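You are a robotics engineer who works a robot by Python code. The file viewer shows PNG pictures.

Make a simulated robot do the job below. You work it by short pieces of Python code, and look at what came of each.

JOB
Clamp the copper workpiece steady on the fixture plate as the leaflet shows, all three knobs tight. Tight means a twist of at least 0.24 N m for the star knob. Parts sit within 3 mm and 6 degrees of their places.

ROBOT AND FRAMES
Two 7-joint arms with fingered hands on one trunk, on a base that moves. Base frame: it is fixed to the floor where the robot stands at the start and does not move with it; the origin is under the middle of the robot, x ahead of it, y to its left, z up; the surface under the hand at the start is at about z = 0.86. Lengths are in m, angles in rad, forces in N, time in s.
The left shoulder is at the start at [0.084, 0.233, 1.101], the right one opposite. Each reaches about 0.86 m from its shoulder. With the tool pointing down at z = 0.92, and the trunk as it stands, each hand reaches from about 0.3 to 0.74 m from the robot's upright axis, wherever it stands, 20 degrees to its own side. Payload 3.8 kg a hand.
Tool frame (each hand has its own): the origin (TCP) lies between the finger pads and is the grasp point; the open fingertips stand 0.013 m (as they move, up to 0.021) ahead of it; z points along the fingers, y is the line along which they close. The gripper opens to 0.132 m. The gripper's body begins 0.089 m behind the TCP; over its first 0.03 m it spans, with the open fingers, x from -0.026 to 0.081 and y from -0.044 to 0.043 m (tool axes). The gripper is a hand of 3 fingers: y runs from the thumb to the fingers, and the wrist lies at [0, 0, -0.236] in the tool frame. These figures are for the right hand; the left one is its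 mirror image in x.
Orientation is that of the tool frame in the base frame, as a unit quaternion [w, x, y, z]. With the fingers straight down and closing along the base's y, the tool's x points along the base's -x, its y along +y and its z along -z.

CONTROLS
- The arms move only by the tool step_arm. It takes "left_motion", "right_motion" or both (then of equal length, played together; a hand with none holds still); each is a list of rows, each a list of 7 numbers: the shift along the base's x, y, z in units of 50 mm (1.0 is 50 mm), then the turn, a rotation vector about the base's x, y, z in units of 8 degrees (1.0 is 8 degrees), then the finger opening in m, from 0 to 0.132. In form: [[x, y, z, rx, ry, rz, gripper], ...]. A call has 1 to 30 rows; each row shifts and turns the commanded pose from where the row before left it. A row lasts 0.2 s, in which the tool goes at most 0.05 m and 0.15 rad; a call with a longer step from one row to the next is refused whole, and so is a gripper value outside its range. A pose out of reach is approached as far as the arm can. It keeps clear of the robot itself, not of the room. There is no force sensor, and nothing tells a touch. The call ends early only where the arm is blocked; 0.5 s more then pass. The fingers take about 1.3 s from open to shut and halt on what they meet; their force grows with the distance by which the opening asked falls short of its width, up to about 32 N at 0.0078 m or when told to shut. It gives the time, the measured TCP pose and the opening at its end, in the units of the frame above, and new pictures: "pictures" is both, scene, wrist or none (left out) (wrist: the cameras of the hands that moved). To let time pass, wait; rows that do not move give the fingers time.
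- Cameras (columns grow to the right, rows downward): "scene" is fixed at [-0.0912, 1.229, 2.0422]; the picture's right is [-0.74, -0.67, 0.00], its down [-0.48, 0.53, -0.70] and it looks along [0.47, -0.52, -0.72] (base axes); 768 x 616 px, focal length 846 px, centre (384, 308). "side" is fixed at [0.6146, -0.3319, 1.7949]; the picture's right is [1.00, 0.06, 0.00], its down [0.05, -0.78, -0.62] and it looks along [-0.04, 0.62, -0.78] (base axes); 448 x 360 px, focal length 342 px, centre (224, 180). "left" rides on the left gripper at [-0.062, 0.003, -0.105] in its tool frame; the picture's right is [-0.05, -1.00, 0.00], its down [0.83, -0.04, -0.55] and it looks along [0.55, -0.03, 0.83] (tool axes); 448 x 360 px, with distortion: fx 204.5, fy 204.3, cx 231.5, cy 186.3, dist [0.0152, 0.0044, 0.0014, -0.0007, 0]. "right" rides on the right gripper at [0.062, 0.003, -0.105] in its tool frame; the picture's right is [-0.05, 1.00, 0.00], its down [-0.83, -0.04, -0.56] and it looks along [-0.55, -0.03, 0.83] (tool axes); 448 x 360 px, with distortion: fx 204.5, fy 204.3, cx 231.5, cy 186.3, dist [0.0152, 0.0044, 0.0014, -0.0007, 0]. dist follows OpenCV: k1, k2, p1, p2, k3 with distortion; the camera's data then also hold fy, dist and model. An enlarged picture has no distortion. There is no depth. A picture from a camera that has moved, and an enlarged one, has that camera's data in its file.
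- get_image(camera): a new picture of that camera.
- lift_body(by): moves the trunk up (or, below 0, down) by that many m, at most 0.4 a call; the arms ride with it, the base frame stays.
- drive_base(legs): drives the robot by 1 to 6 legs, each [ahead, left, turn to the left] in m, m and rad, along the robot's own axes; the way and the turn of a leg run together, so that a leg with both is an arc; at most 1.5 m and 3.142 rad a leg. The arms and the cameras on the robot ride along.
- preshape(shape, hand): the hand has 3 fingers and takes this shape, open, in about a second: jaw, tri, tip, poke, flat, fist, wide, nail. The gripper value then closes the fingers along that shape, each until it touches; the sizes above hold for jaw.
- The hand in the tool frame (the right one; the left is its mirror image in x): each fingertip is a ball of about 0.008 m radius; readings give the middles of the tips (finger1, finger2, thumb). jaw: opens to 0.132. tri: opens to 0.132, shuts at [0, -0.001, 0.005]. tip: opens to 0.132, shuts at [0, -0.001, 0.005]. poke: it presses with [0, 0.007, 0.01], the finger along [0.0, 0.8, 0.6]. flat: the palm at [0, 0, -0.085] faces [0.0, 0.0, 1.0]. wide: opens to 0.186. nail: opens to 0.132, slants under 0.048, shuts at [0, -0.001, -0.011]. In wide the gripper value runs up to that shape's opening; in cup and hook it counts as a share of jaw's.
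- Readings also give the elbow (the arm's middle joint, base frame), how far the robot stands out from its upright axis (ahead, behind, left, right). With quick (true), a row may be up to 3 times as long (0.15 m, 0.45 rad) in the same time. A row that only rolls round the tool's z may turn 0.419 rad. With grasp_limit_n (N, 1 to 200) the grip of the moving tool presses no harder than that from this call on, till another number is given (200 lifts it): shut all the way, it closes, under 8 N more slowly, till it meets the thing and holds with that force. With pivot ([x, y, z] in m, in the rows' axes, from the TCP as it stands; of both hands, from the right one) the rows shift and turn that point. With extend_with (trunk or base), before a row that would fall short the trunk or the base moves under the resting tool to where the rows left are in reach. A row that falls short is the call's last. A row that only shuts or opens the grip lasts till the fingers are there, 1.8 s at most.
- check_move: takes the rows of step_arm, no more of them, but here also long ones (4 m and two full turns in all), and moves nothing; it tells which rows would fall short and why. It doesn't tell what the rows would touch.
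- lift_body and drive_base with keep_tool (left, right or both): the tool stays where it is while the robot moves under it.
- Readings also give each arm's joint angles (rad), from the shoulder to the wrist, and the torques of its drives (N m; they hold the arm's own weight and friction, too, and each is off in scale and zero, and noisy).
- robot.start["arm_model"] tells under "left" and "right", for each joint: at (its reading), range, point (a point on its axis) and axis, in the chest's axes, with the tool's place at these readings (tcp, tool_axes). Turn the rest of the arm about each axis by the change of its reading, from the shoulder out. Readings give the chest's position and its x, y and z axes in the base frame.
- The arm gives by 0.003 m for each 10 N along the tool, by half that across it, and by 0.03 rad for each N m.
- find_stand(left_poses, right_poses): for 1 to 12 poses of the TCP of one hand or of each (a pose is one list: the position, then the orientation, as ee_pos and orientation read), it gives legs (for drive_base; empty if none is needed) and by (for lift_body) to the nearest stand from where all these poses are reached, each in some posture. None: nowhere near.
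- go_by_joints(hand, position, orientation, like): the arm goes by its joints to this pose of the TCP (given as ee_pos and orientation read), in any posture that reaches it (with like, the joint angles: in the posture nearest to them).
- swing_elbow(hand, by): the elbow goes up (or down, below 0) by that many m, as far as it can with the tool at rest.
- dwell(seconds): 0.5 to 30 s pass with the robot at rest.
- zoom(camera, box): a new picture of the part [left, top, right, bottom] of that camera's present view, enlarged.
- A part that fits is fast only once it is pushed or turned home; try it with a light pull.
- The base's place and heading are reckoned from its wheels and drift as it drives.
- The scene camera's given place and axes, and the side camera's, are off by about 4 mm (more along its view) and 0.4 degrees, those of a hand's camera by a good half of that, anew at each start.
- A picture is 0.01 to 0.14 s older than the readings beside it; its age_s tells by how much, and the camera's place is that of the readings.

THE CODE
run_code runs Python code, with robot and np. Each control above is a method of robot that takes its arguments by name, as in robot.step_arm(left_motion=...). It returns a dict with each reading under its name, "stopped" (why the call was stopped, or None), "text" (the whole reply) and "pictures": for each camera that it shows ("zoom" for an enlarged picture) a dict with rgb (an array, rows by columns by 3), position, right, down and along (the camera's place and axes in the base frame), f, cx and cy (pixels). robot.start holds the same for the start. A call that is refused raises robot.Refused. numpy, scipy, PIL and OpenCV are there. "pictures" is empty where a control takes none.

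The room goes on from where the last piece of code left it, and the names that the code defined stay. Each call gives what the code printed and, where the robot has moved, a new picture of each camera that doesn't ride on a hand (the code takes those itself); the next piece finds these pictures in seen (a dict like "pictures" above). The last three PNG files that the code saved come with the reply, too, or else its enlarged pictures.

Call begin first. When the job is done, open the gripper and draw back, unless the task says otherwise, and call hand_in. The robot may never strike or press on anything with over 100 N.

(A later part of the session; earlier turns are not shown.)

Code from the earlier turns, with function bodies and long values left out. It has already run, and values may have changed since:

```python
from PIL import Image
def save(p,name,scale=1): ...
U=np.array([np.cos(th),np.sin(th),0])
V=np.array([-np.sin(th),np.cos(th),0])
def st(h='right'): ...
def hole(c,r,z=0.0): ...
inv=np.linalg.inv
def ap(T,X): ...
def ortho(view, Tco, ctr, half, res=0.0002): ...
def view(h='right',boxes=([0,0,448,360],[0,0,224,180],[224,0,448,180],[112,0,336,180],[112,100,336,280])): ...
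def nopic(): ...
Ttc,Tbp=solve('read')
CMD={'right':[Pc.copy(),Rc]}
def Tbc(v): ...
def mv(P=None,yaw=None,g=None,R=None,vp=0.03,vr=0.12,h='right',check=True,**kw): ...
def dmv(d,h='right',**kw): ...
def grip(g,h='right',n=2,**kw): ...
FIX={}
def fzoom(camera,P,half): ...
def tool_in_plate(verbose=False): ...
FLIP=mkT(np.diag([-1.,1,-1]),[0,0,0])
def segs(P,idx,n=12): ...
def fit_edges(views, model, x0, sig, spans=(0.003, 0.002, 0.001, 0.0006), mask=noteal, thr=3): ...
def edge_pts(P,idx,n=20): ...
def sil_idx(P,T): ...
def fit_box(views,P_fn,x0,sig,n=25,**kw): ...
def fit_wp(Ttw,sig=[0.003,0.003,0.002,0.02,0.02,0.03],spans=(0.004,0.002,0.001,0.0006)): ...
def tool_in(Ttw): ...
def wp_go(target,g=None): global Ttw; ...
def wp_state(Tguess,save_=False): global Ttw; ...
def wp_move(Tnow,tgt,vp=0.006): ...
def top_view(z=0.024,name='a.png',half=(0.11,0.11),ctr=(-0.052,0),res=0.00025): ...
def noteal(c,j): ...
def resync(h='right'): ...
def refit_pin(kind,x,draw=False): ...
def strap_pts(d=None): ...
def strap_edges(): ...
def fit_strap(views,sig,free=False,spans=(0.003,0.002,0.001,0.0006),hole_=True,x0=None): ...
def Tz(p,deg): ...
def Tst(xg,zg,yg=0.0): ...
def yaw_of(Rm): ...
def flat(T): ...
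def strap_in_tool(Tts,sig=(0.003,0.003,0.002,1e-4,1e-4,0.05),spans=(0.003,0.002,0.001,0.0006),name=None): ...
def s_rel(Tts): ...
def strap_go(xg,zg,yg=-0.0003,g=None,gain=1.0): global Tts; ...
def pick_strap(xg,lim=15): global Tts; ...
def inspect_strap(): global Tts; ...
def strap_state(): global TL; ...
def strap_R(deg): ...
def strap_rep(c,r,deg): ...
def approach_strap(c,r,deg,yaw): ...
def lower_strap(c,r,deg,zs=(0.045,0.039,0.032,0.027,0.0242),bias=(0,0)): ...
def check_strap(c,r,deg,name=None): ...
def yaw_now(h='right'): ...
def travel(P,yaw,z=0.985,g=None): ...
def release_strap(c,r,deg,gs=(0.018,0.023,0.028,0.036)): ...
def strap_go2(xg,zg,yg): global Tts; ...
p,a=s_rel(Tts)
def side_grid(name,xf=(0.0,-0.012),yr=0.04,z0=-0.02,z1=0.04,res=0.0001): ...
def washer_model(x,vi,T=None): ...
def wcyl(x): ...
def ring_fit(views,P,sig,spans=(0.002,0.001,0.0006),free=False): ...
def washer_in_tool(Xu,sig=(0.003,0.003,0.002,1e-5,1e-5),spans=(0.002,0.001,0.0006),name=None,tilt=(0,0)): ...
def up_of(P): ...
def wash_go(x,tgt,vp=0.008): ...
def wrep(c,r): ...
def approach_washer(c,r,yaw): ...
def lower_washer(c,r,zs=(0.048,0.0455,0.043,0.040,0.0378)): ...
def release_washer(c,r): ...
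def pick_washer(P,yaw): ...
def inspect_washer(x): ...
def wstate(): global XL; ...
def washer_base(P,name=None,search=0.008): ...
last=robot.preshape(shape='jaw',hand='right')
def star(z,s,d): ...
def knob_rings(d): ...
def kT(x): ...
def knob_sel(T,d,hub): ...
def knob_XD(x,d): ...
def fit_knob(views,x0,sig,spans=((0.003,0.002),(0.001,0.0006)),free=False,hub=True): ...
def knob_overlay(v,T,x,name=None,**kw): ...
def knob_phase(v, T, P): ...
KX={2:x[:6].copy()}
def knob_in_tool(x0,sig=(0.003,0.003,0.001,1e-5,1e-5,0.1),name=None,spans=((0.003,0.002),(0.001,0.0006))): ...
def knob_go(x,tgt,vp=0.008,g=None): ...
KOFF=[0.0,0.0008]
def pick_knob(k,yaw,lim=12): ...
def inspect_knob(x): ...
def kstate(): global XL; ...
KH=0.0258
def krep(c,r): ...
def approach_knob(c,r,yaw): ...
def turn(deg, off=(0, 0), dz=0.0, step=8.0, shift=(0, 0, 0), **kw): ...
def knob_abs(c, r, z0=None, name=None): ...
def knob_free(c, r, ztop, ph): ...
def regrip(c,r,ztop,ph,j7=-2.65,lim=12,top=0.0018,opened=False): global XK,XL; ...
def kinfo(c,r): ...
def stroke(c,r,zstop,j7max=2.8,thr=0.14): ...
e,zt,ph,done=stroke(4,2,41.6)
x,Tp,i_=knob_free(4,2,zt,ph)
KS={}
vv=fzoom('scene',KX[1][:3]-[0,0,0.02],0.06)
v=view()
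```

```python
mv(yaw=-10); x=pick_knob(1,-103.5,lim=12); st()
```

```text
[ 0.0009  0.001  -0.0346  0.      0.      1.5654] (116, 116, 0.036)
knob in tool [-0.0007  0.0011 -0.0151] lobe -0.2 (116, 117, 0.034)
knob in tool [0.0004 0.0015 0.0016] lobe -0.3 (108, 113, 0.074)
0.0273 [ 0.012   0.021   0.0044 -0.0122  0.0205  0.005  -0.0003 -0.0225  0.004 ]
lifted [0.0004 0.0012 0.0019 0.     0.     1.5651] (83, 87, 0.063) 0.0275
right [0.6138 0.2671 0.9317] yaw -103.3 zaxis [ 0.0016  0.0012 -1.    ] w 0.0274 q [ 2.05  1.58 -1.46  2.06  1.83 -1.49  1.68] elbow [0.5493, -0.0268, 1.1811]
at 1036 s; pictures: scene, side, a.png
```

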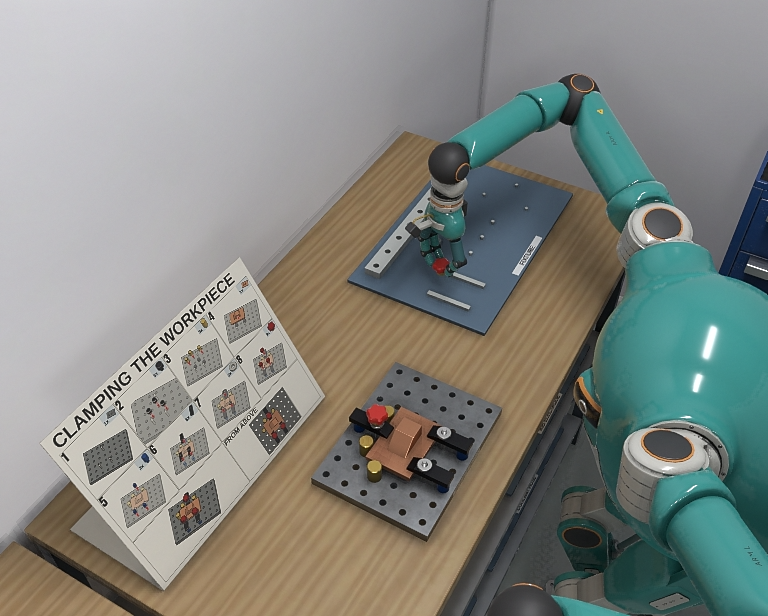

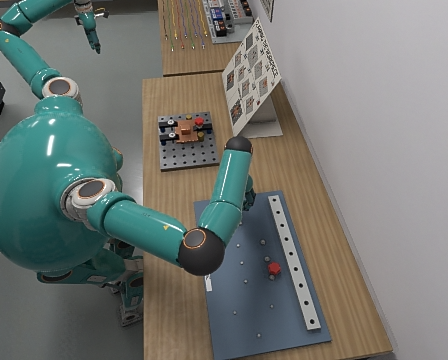

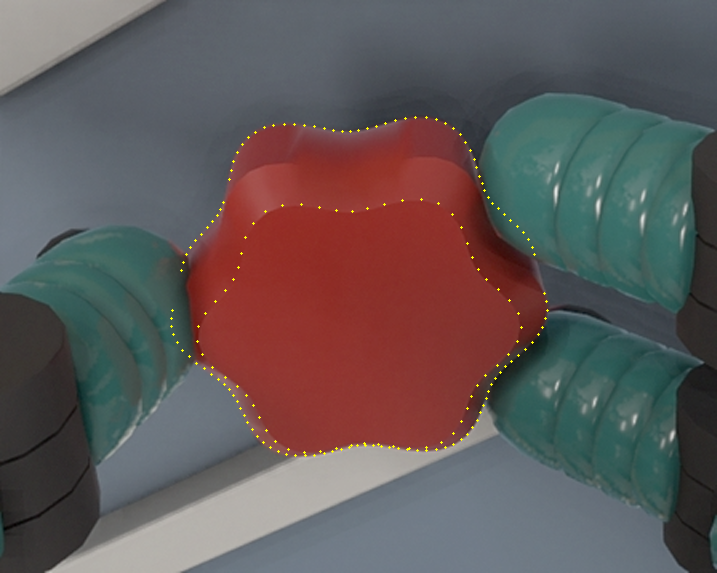

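```python
XK=inspect_knob(x); XL=XK.copy(); st()
approach_knob(3,5,185); krep(3,5); st()
vv=fzoom('scene',ap(Tbp,hole(3,5,0.05)),0.05); save(vv[0],'a.png',1)
```

```text
knob in hand [ 0.0008  0.0012  0.0015 -0.0004  0.0287  1.5643] (253, 275, 0.101)
right [0.4605 0.5372 0.9953] yaw -54.9 zaxis [ 0.0026 -0.0036 -1.    ] w 0.0265 q [ 2.35  0.7  -1.43  1.64  1.96 -1.55  1.36] elbow [0.5504, 0.2537, 1.2271]
holes 14 rms mrad 0.145 r 0.00584
  err mm [ 1.59  0.38 -9.48] tilt [-0.003  0.004]
  err mm [ 0.52 -1.16 -0.27] tilt [-0.     0.002]
  err mm [ 0.51 -1.14 -7.29] tilt [-0.     0.002]
  err mm [-0.4   0.17  0.27] tilt [-0.001  0.002]
hub bottom [ 0.37 -0.16 50.7 ] tilt [-0.001  0.003] slip [-0.0001  0.0001  0.0006  0.     -0.     -0.0098] 0.0262 tq7 -0.09
right [0.355  0.632  0.9536] yaw -175.4 zaxis [-0.0278 -0.0051 -0.9996] w 0.0262 q [ 2.18  0.25 -1.15  1.36  1.69 -1.72 -2.66] elbow [0.4948, 0.3702, 1.1437]
at 1061 s; pictures: scene, side, c.png, a.png
```

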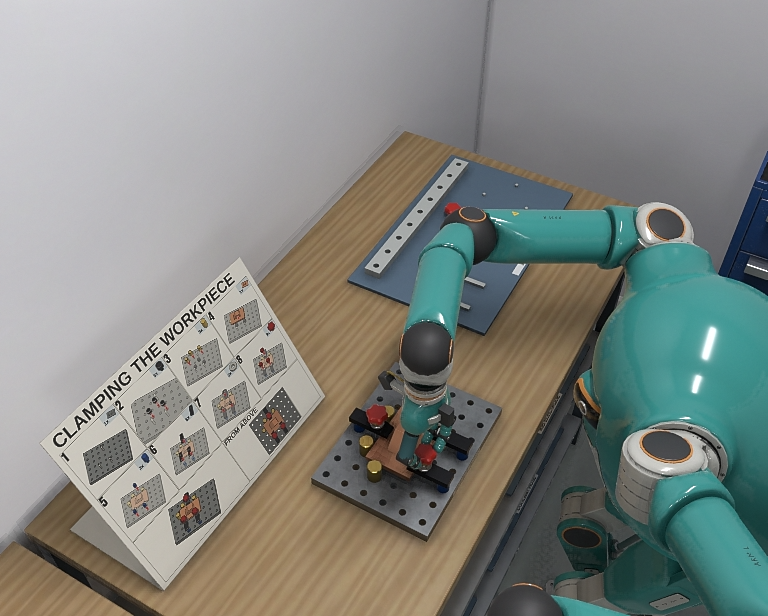

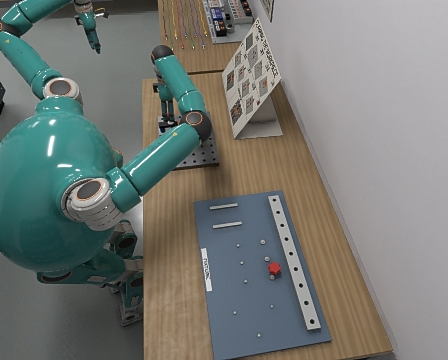

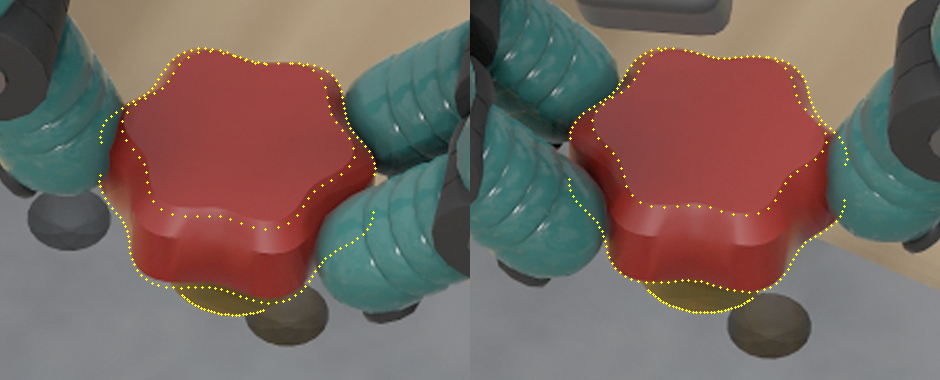

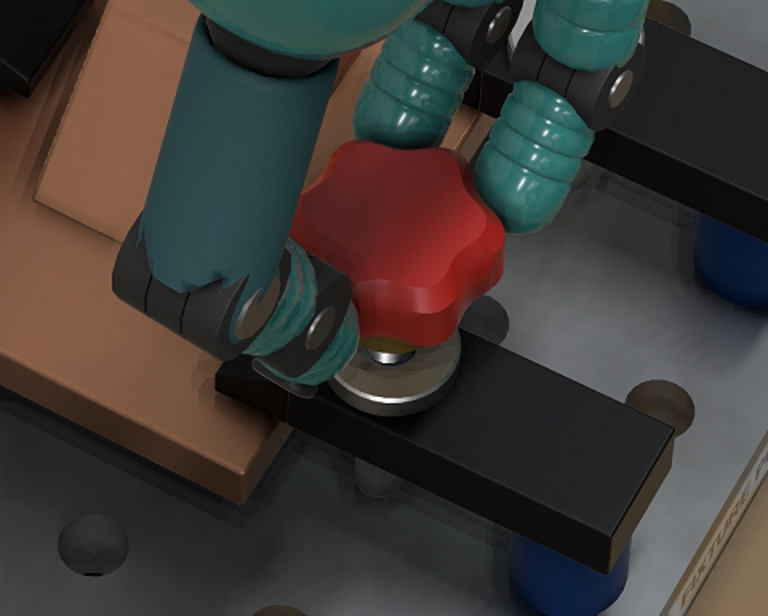

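```python
def seat(c,r):
    zs_=[]
    for k in range(7):
        e=krep(c,r); zs_.append(e[2])
        if e[2]<46.3 and len(zs_)>1 and zs_[-2]-zs_[-1]<0.7: break
        if len(zs_)>2 and zs_[-3]-zs_[-1]<1.0: print('stopped high'); break
        if k==6: break
        cor=-0.4*e[:2]/1000 if e[2]>47.5 else np.zeros(2)
        dmv(Tbp[:3,:3]@np.r_[cor,-0.0015],vp=0.003)
    print('cmd-z minus measured',CMD['right'][0][2]-last['right_ee_pos'][2]); return e
e=seat(3,5)
vv=fzoom('scene',ap(Tbp,hole(3,5,0.05)),0.05); save(vv[0],'a.png',1)
```

```text
hub bottom [ 0.44 -0.21 50.8 ] tilt [-0.001  0.003] slip [-0.0002  0.0001  0.0007  0.     -0.     -0.0127] 0.0262 tq7 -0.09
hub bottom [ 0.74 -0.28 49.59] tilt [-0.001  0.002] slip [-0.0003  0.0001  0.0008  0.     -0.     -0.0132] 0.0262 tq7 -0.11
hub bottom [-0.46 -0.56 48.22] tilt [-0.001  0.002] slip [-0.0002  0.      0.0006  0.     -0.     -0.0094] 0.0262 tq7 -0.03
hub bottom [-0.01 -0.03 45.57] tilt [-0.     0.003] slip [ 0.0001  0.      0.0001  0.     -0.     -0.0119] 0.0262 tq7 -0.02
hub bottom [ 0.03 -0.05 45.59] tilt [-0.001  0.002] slip [ 0.0002  0.0002  0.      0.     -0.     -0.0129] 0.0257 tq7 -0.1
cmd-z minus measured 0.0007554634054878218
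at 1063 s; pictures: scene, side, a.png
```

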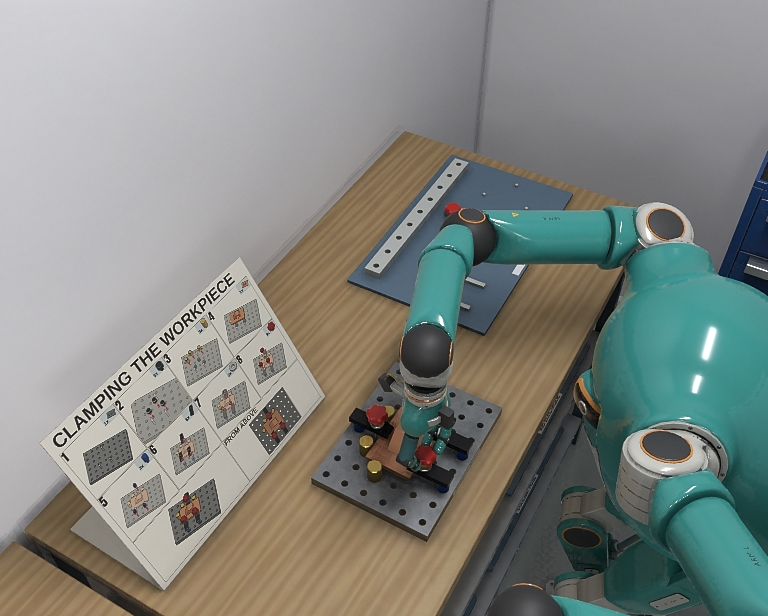

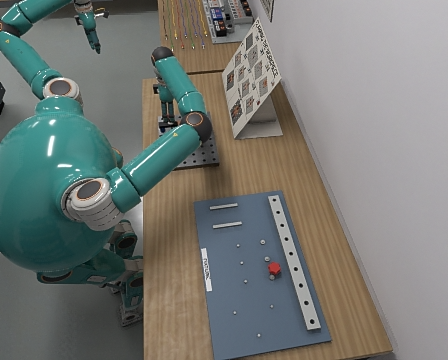

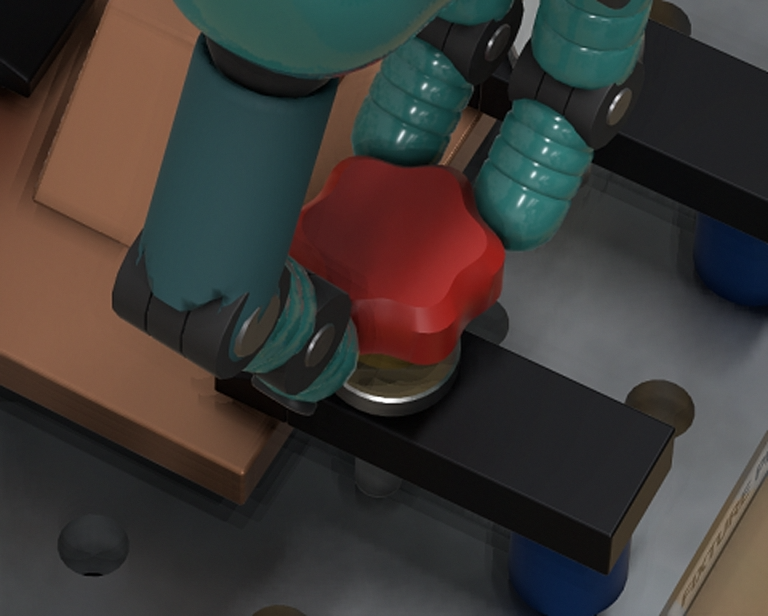

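```python
for k in range(5):
    ok=turn(-60,XL[:2],dz=-0.0002); e,zt,ph=kinfo(3,5)
    if not ok or abs(XL[5]-XK[5])>0.15: print('stop'); break
st(); nopic()
```

```text
hub [-0.03 -0.18 45.48] phase 22.3 slip 0.004 w 0.0268 j7 -1.59 tq -0.08
  hub [-0.14 -0.11 45.3 ] phase 22.5 slip 0.009 w 0.027 j7 -0.53 tq -0.03
  hub [-0.09  0.05 45.03] phase 23.4 slip 0.018 w 0.0272 j7 0.51 tq 0.01
  hub [-0.1   0.12 44.89] phase 23.6 slip 0.028 w 0.0276 j7 1.52 tq -0.02
  hub [ 0.12  0.12 44.78] phase 27.7 slip 0.103 w 0.0275 j7 2.52 tq -0.01
right [0.3533 0.6327 0.948 ] yaw -115.7 zaxis [-0.0084 -0.0242 -0.9997] w 0.0275 q [ 2.37  0.28 -1.44  1.34  1.94 -1.51  2.52] elbow [0.4756, 0.3664, 1.1962]
at 1072 s; pictures: scene, side, a.png
```

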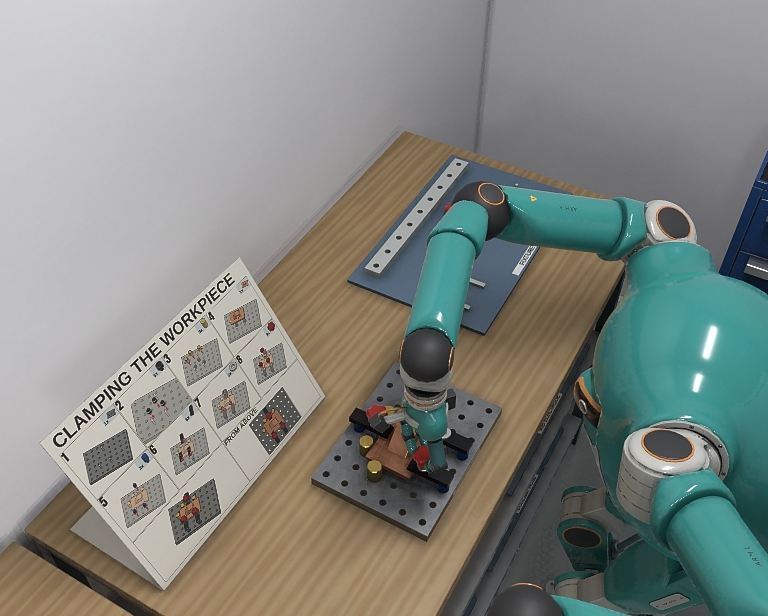

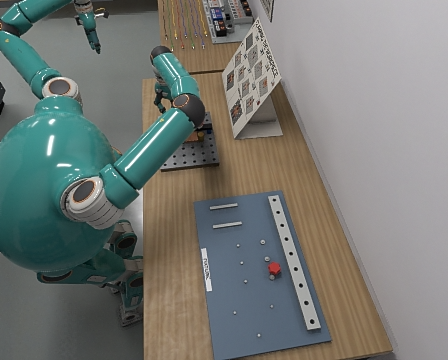

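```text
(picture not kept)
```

```python
for k in range(2):
    zt=regrip(3,5,zt,ph,lim=16)
    e,zt,ph,done=stroke(3,5,41.7)
    if done: break
print(e,done)
vv=fzoom('scene',ap(Tbp,hole(3,5,0.05)),0.06); save(vv[0],'a.png',1)
```

```text
free knob: hub bottom [-0.02  0.03 44.49] in tool [0.0003 0.0006 0.0025] lobe err -0.001 j7 -2.731
  hub [ 0.01 -0.02 44.59] phase 27.7 slip -0.001 w 0.0271 j7 -2.73 tq -0.03
  hub [-0.03 -0.12 44.01] phase 48.8 slip 0.017 w 0.0263 j7 -1.00 tq -0.08
  hub [ 0.07 -0.03 43.87] phase 9.5 slip 0.029 w 0.0267 j7 0.75 tq -0.07
  hub [ 0.01 -0.02 43.55] phase 30.6 slip 0.053 w 0.0263 j7 2.46 tq -0.10
  hub [ 0.02 -0.02 43.53] phase 11.7 slip 0.057 w 0.0263 j7 2.80 tq -0.03
free knob: hub bottom [ 0.03 -0.05 43.45] in tool [0.001  0.0012 0.0016] lobe err -0.008 j7 -2.461
  hub [ 0.05 -0.08 43.49] phase 11.5 slip 0.001 w 0.0272 j7 -2.46 tq -0.12
  hub [-0.18 -0.18 43.23] phase 32.1 slip 0.016 w 0.0271 j7 -0.70 tq -0.03
  hub [-0.19  0.15 42.99] phase 52.5 slip 0.019 w 0.0266 j7 1.03 tq -0.10
  hub [ 0.13  0.17 42.51] phase 13.1 slip 0.028 w 0.0268 j7 2.74 tq -0.10
[ 0.1283  0.1676 42.515 ] False
at 1113 s; pictures: scene, side, a.png
```

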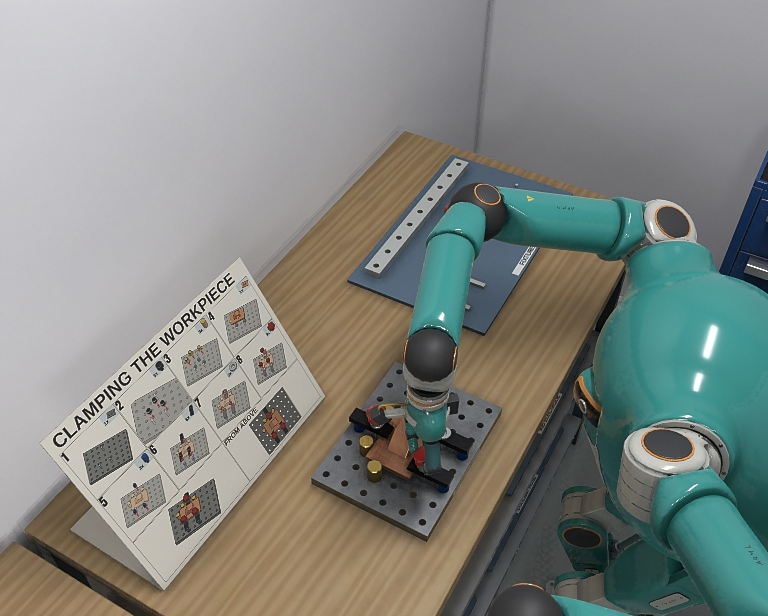

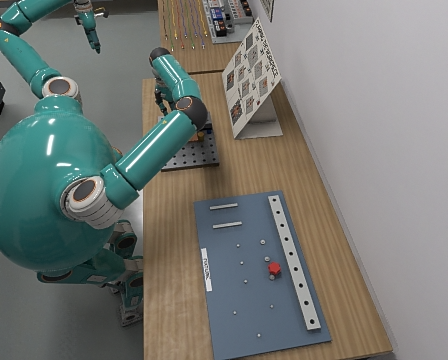

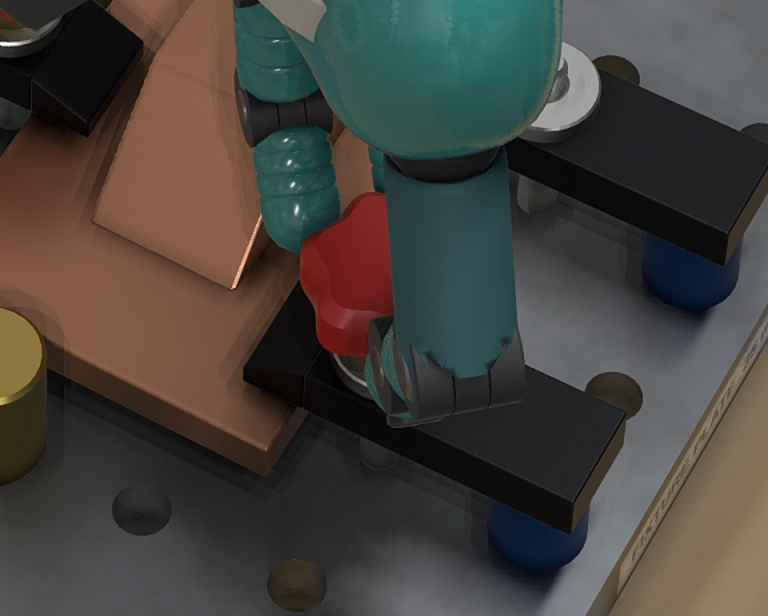

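```python
zt=regrip(3,5,zt,ph,lim=16)
def side_profile(name,cam='scene'):
    Tpt=tool_in_plate(); Tu=Tpt@FLIP; X=ap(Tbp@Tpt,[0,0,-0.015])
    vv=fzoom(cam,X,0.075); p=vv[0]
    T=FIX[cam]@Tbp@Tu
    # plane x=0 of the up frame: y right, z up
    T2=T@np.array([[0,0,-1,0],[0,-1,0,0],[1,0,0,0],[0,0,0,1.]])
    im=ortho(vv,T2,[0.015,0,0],(0.045,0.08),0.0002)
    im=Image.fromarray(im); from PIL import ImageDraw; d=ImageDraw.Draw(im)
    W,H=im.size
    for y in range(-80,81,10): d.line([(W/2+y*5,0),(W/2+y*5,H)],fill=(255,255,0) if abs(y)==50 else (120,120,120))
    for z in range(-30,61,10): d.line([(0,H/2-(z-15)*5),(W,H/2-(z-15)*5)],fill=(255,255,0) if z==0 else (120,120,120))
    im.save(name)
print(yaw_now())
d=(yaw_now()-132)%360
turn(-d,XL[:2],dz=-d/360*0.00125); e,zt,ph=kinfo(3,5)
side_profile('a.png')
```

```text
free knob: hub bottom [ 0.06 -0.07 42.49] in tool [0.0004 0.001  0.0023] lobe err 0.006 j7 -2.473
175.25356784638262
  hub [ 0.05  0.03 42.21] phase 31.1 slip 0.020 w 0.0274 j7 -1.72 tq -0.02
at 1124 s; pictures: scene, side, a.png
```

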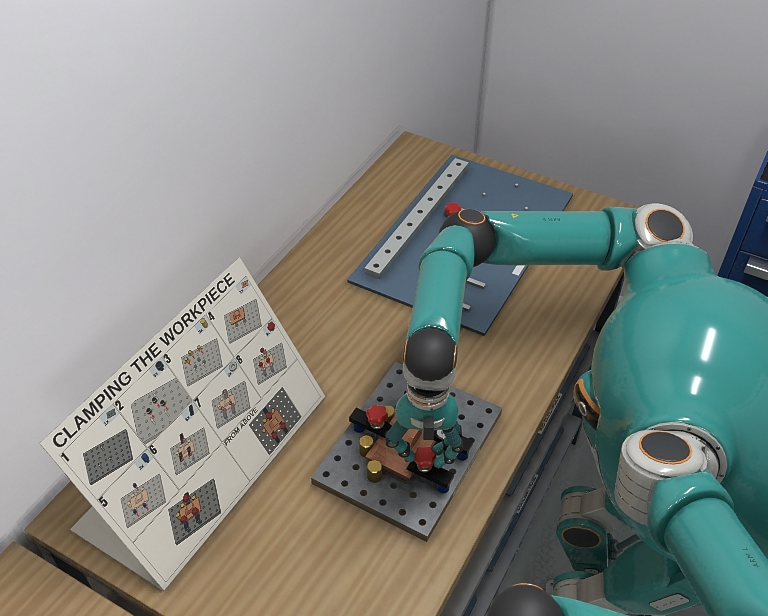

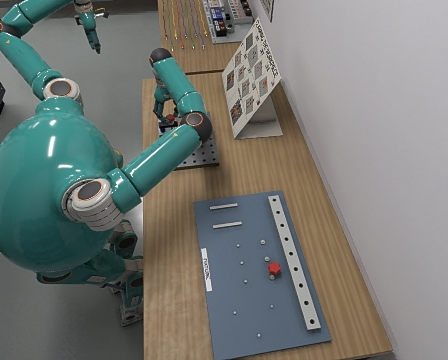

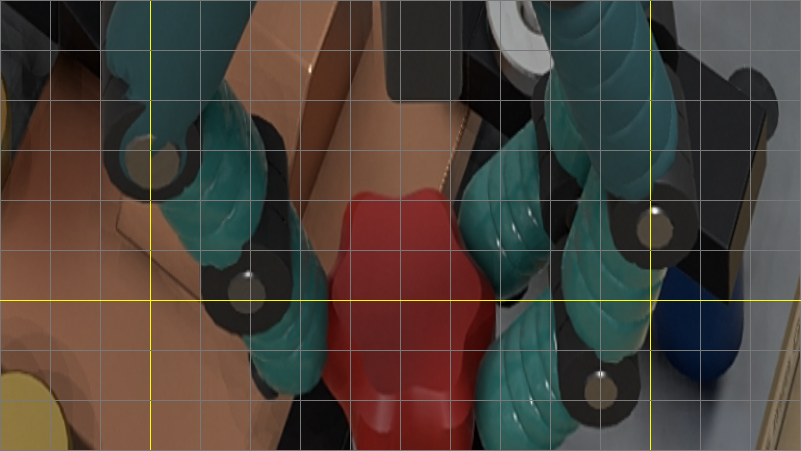

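```python
e,zt,ph,done=stroke(3,5,41.6); print(e,done)
def release(c,r,zt,ph,up=0.04):
    grip(0.034,n=2); grip(0.043,n=2); dmv([0,0,0.006],vp=0.003)
    x,Tp,i_=knob_free(c,r,zt,ph); KS[(c,r)]=(Tp[2,3],np.arctan2(Tp[1,0],Tp[0,0])); print('free',(c,r),'hub',((ap(Tp,[0,0,-KH])-hole(c,r))*1000).round(2),'phase %.1f'%(np.degrees(KS[(c,r)][1])%60),i_)
    resync(); dmv([0,0,up],vp=0.015)
release(3,5,zt,ph); st()
mv(yaw=0); travel(KX[3][:3]+[0,0,0.07],74,z=0.995,g=0.05); st()
vv=fzoom('scene',KX[3][:3]-[0,0,0.02],0.06); save(vv[0],'a.png',1)
v=view()
Image.fromarray(ortho(v,inv(Tbc(v)),[KX[3][0],KX[3][1],0.883],(0.07,0.07),0.0002)).save('b.png')
```

```text
hub [ 0.06  0.03 42.21] phase 31.1 slip 0.019 w 0.0274 j7 -1.72 tq -0.02
  hub [-0.17 -0.1  42.11] phase 52.0 slip 0.035 w 0.0276 j7 0.03 tq -0.08
  hub [-0.17 -0.02 41.9 ] phase 2.4 slip 0.042 w 0.0268 j7 0.90 tq -0.03
  hub [-0.13  0.15 41.82] phase 12.7 slip 0.046 w 0.0268 j7 1.76 tq -0.04
  hub [-0.06  0.12 41.46] phase 25.1 slip 0.086 w 0.0271 j7 2.62 tq 0.01
[-0.0631  0.1242 41.4608] True
free (3, 5) hub [ 0.02  0.07 41.5 ] phase 25.3 (106, 108, 0.058)
right [0.3527 0.6308 0.9912] yaw -118.0 zaxis [-0.001   0.0017 -1.    ] w 0.0432 q [ 2.38  0.3  -1.34  1.34  1.91 -1.6   2.58] elbow [0.4784, 0.3569, 1.2088]
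right [0.7309 0.0842 0.9654] yaw 73.6 zaxis [-0.004  0.002 -1.   ] w 0.0498 q [ 1.54  1.86 -0.99  1.63  1.84 -1.64 -2.1 ] elbow [0.4961, -0.0976, 1.1718]
at 1148 s; pictures: scene, side, a.png, b.png
```

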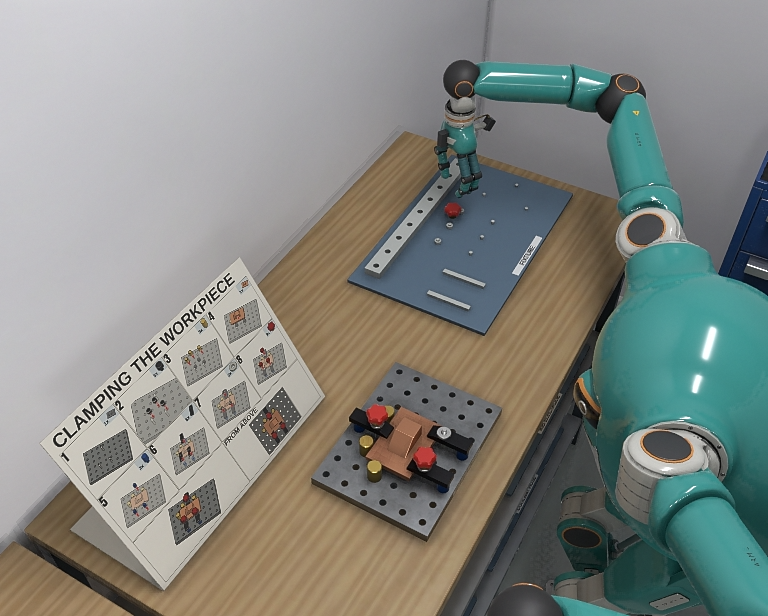

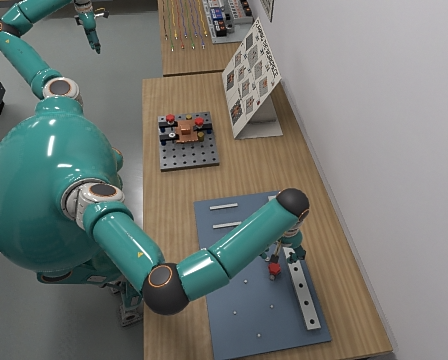

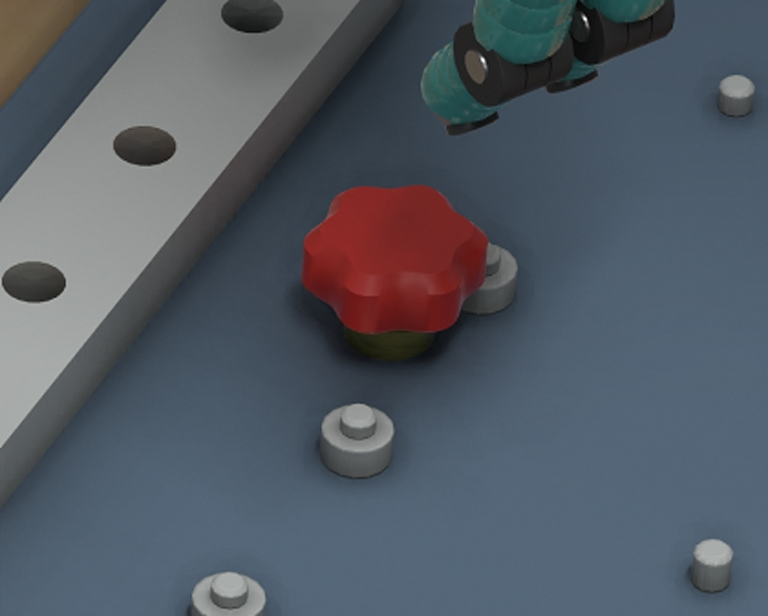

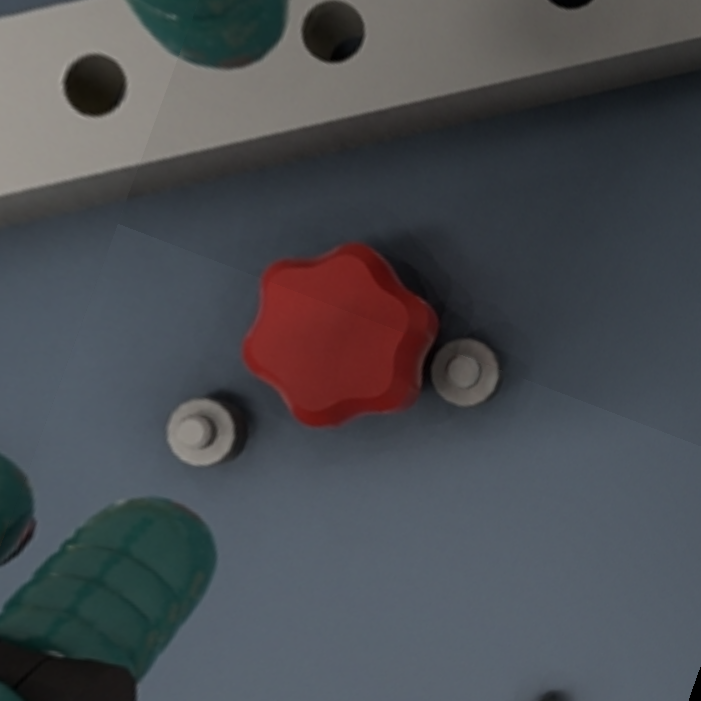

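```python
x=pick_knob(3,74,lim=12); st()
```

```text
[ 0.0014 -0.0023 -0.0338  0.     -0.     -0.5279] (115, 115, 0.03)
knob in tool [ 0.0006  0.002  -0.0153] lobe -0.2 (121, 121, 0.033)
knob in tool [-0.0007  0.0004  0.0022] lobe -0.2 (116, 116, 0.074)
0.0272 [ 0.0121  0.0216  0.0051 -0.0113  0.0208  0.0047  0.0005 -0.0224  0.004 ]
lifted [-0.0008  0.0016  0.0024 -0.      0.     -0.5144] (92, 95, 0.094) 0.0273
right [0.7324 0.0818 0.9313] yaw 73.9 zaxis [ 0.0008 -0.0044 -1.    ] w 0.0273 q [ 1.45  1.87 -0.99  1.66  1.83 -1.54 -2.1 ] elbow [0.4944, -0.1023, 1.1697]
at 1157 s; pictures: scene, side, a.png
```

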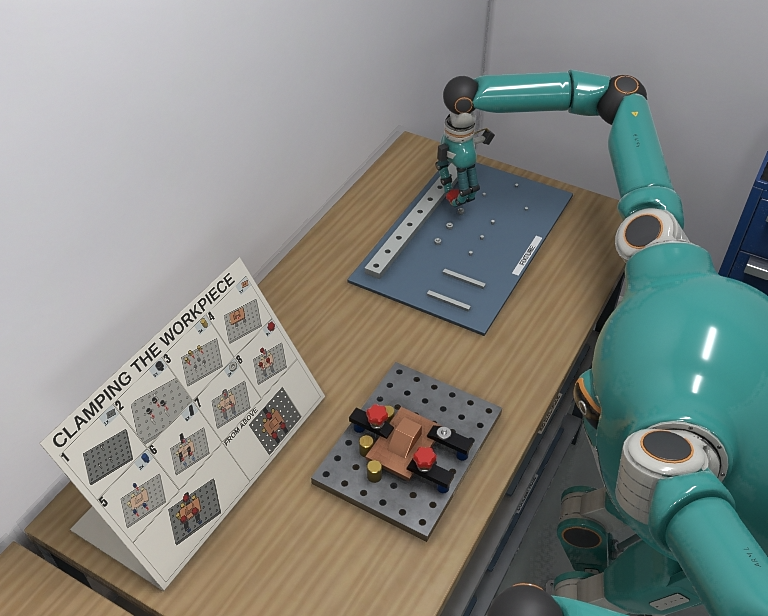

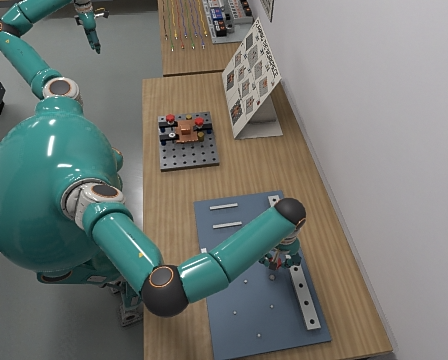

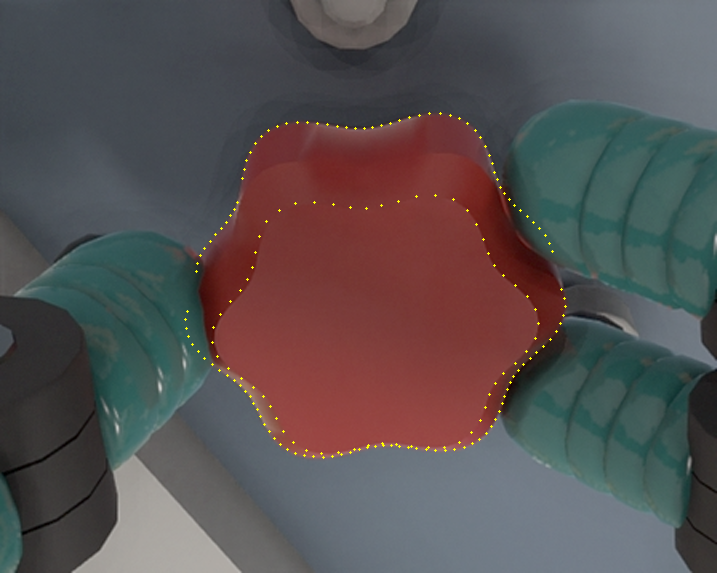

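```python
XK=inspect_knob(x); XL=XK.copy(); st()
approach_knob(5,5,185); krep(5,5); st()
vv=fzoom('scene',ap(Tbp,hole(5,5,0.05)),0.06); save(vv[0],'a.png',1)
```

```text
knob in hand [-0.0006  0.0015  0.0023 -0.0105 -0.0114 -0.5141] (252, 280, 0.098)
right [0.4587 0.5414 0.9931] yaw -55.0 zaxis [ 0.0035 -0.0063 -1.    ] w 0.0272 q [ 2.32  0.69 -1.4   1.63  1.94 -1.57  1.36] elbow [0.5488, 0.2586, 1.2203]
holes 15 rms mrad 0.165 r 0.00584
  err mm [ -0.47   0.29 -10.43] tilt [ 0.003 -0.   ]
  err mm [ 0.49 -1.11 -0.27] tilt [0.003 0.   ]
  err mm [ 0.48 -1.11 -7.28] tilt [0.003 0.   ]
  err mm [-0.19  0.53  1.06] tilt [0.002 0.001]
  err mm [-0.14  0.41  0.23] tilt [0.003 0.   ]
hub bottom [ 0.14 -0.41 50.77] tilt [0.003 0.   ] slip [-0.      0.     -0.0002  0.      0.      0.0043] 0.0272 tq7 -0.1
right [0.368  0.5647 0.9528] yaw -175.1 zaxis [ 0.0084 -0.0096 -0.9999] w 0.0272 q [ 2.13  0.43 -1.15  1.69  1.72 -1.73 -2.52] elbow [0.5362, 0.3249, 1.1421]
at 1180 s; pictures: scene, side, c.png, a.png
```

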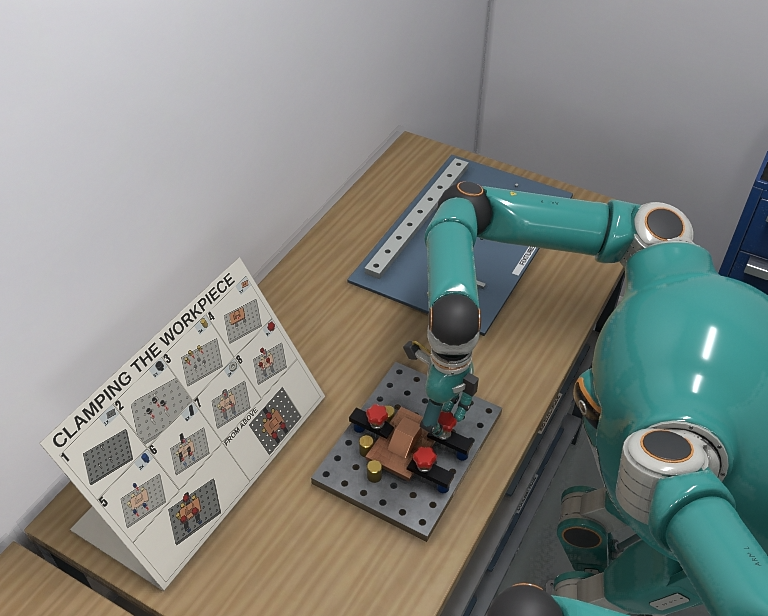

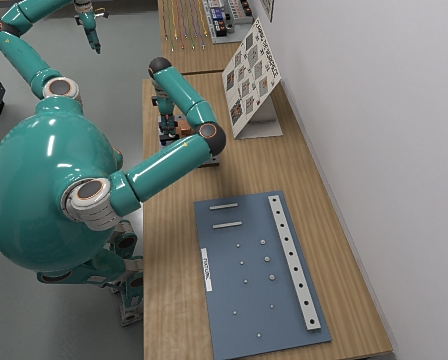

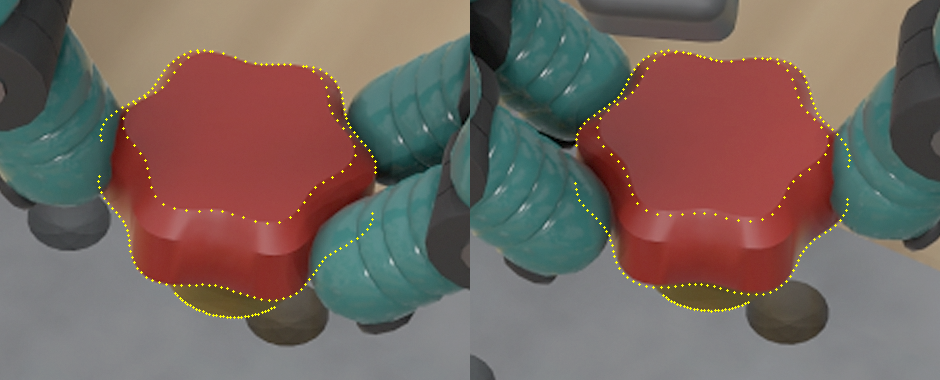

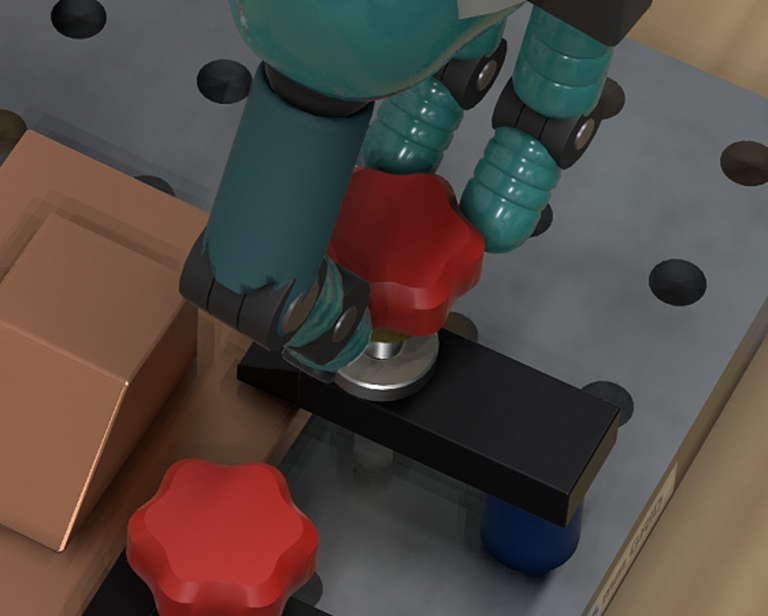

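```python
e=seat(5,5)
if 45.0<e[2]<46.3 and np.hypot(*e[:2])<0.5:
    for k in range(5):
        ok=turn(-60,XL[:2],dz=-0.0002); e,zt,ph=kinfo(5,5)
        if k==2: vv=fzoom('scene',ap(Tbp,hole(4,5,0.06)),0.06); save(vv[0],'b.png',1)
        if not ok or abs(XL[5]-XK[5])>0.2: print('stop'); break
st()
vv=fzoom('scene',ap(Tbp,hole(4,5,0.05)),0.06); save(vv[0],'a.png',1)
```

```text
hub bottom [ 0.16 -0.42 50.78] tilt [0.003 0.   ] slip [-0.      0.     -0.0002  0.      0.      0.0038] 0.0272 tq7 -0.1
hub bottom [-0.37  0.4  49.89] tilt [ 0.003 -0.   ] slip [-0.      0.     -0.0002  0.      0.      0.0032] 0.0272 tq7 -0.03
hub bottom [ 0.15 -0.31 48.66] tilt [0.003 0.   ] slip [-0.      0.     -0.0002  0.      0.      0.0047] 0.0272 tq7 -0.11
hub bottom [-0.33  0.48 46.51] tilt [ 0.003 -0.   ] slip [-0.0001  0.     -0.0001  0.      0.      0.0047] 0.0272 tq7 -0.03
hub bottom [-0.14  0.03 45.49] tilt [ 0.003 -0.001] slip [-0.0001 -0.0001  0.0001  0.     -0.      0.0061] 0.0275 tq7 -0.02
hub bottom [-0.08  0.04 45.55] tilt [ 0.003 -0.002] slip [-0.0001 -0.0001  0.0002  0.     -0.      0.0055] 0.0275 tq7 -0.07
cmd-z minus measured -0.0009139271753739742
  hub [ 0.03 -0.13 45.45] phase 24.9 slip 0.029 w 0.0274 j7 -1.49 tq -0.06
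  hub [-0.07 -0.17 45.46] phase 25.3 slip 0.039 w 0.0275 j7 -0.46 tq -0.01
  hub [-0.04  0.02 44.95] phase 25.8 slip 0.044 w 0.0274 j7 0.58 tq -0.02
  hub [-0.06  0.03 44.71] phase 25.6 slip 0.045 w 0.0271 j7 1.63 tq -0.01
  hub [-0.04  0.01 44.44] phase 26.3 slip 0.056 w 0.0265 j7 2.63 tq 0.00
right [0.3672 0.5632 0.9455] yaw -115.3 zaxis [ 0.0123  0.003  -0.9999] w 0.0265 q [ 2.44  0.51 -1.55  1.72  1.98 -1.35  2.63] elbow [0.5128, 0.309, 1.2358]
at 1192 s; pictures: scene, side, b.png, a.png
```

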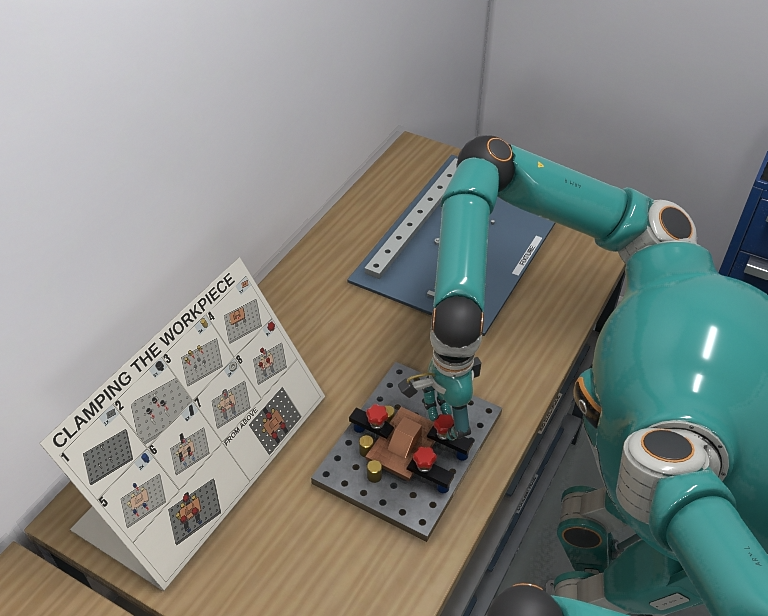

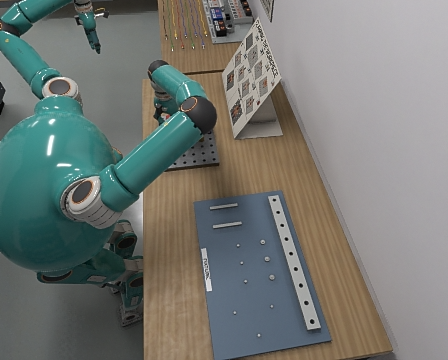

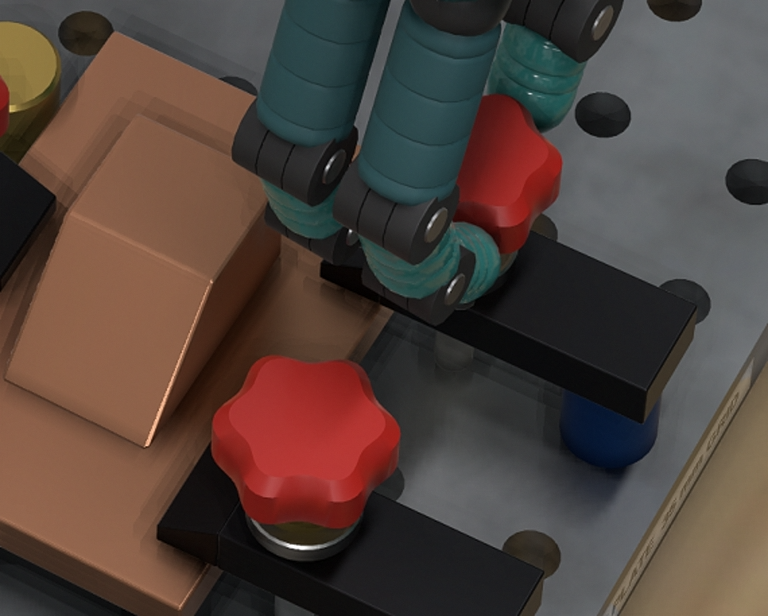

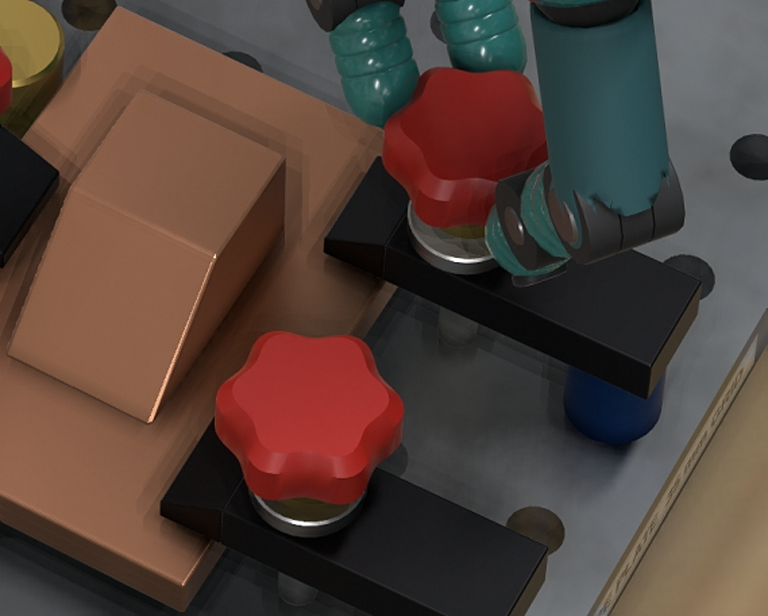

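```python
for k in range(3):
    zt=regrip(5,5,zt,ph,lim=16,top=0.0012)
    e,zt,ph,done=stroke(5,5,41.6)
    if done: break
print(e,done)
vv=fzoom('scene',ap(Tbp,hole(4,5,0.05)),0.06); save(vv[0],'a.png',1)
```

```text
free knob: hub bottom [-0.06  0.04 44.48] in tool [0.0007 0.0013 0.0009] lobe err 0.003 j7 -2.585
  hub [-0.06  0.01 44.53] phase 26.7 slip 0.000 w 0.028 j7 -2.58 tq -0.14
  hub [-0.03 -0.08 44.39] phase 47.5 slip 0.013 w 0.0277 j7 -0.85 tq -0.04
  hub [-0.02  0.04 43.84] phase 8.0 slip 0.023 w 0.0282 j7 0.88 tq 0.02
  hub [-0.05  0.18 43.41] phase 28.6 slip 0.033 w 0.0266 j7 2.57 tq -0.02
  hub [ 0.07  0.07 43.48] phase 15.7 slip 0.036 w 0.027 j7 2.79 tq -0.03
free knob: hub bottom [-0.02 -0.01 43.44] in tool [0.001  0.0006 0.0003] lobe err 0.007 j7 -2.396
  hub [ 0.01 -0.09 43.48] phase 15.8 slip -0.000 w 0.0264 j7 -2.40 tq -0.10
  hub [-0.1  -0.22 43.43] phase 38.0 slip 0.029 w 0.026 j7 -0.66 tq -0.01
  hub [-0.03  0.05 42.78] phase 58.2 slip 0.041 w 0.0264 j7 1.07 tq -0.03
  hub [-0.04  0.03 42.37] phase 19.7 slip 0.048 w 0.0258 j7 2.74 tq -0.09
free knob: hub bottom [ 0.01  0.01 42.44] in tool [0.0003 0.0004 0.0006] lobe err 0.003 j7 -2.463
  hub [ 0.01 -0.03 42.46] phase 19.9 slip -0.000 w 0.0271 j7 -2.46 tq -0.04
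  hub [-0.03 -0.17 42.38] phase 41.3 slip 0.027 w 0.0272 j7 -0.72 tq -0.05
  hub [-0.04  0.1  41.81] phase 2.1 slip 0.038 w 0.0271 j7 1.00 tq -0.04
  hub [-0.07  0.07 41.48] phase 12.2 slip 0.037 w 0.0262 j7 1.86 tq -0.02
[-0.0712  0.0665 41.4822] True
at 1252 s; pictures: scene, side, a.png
```

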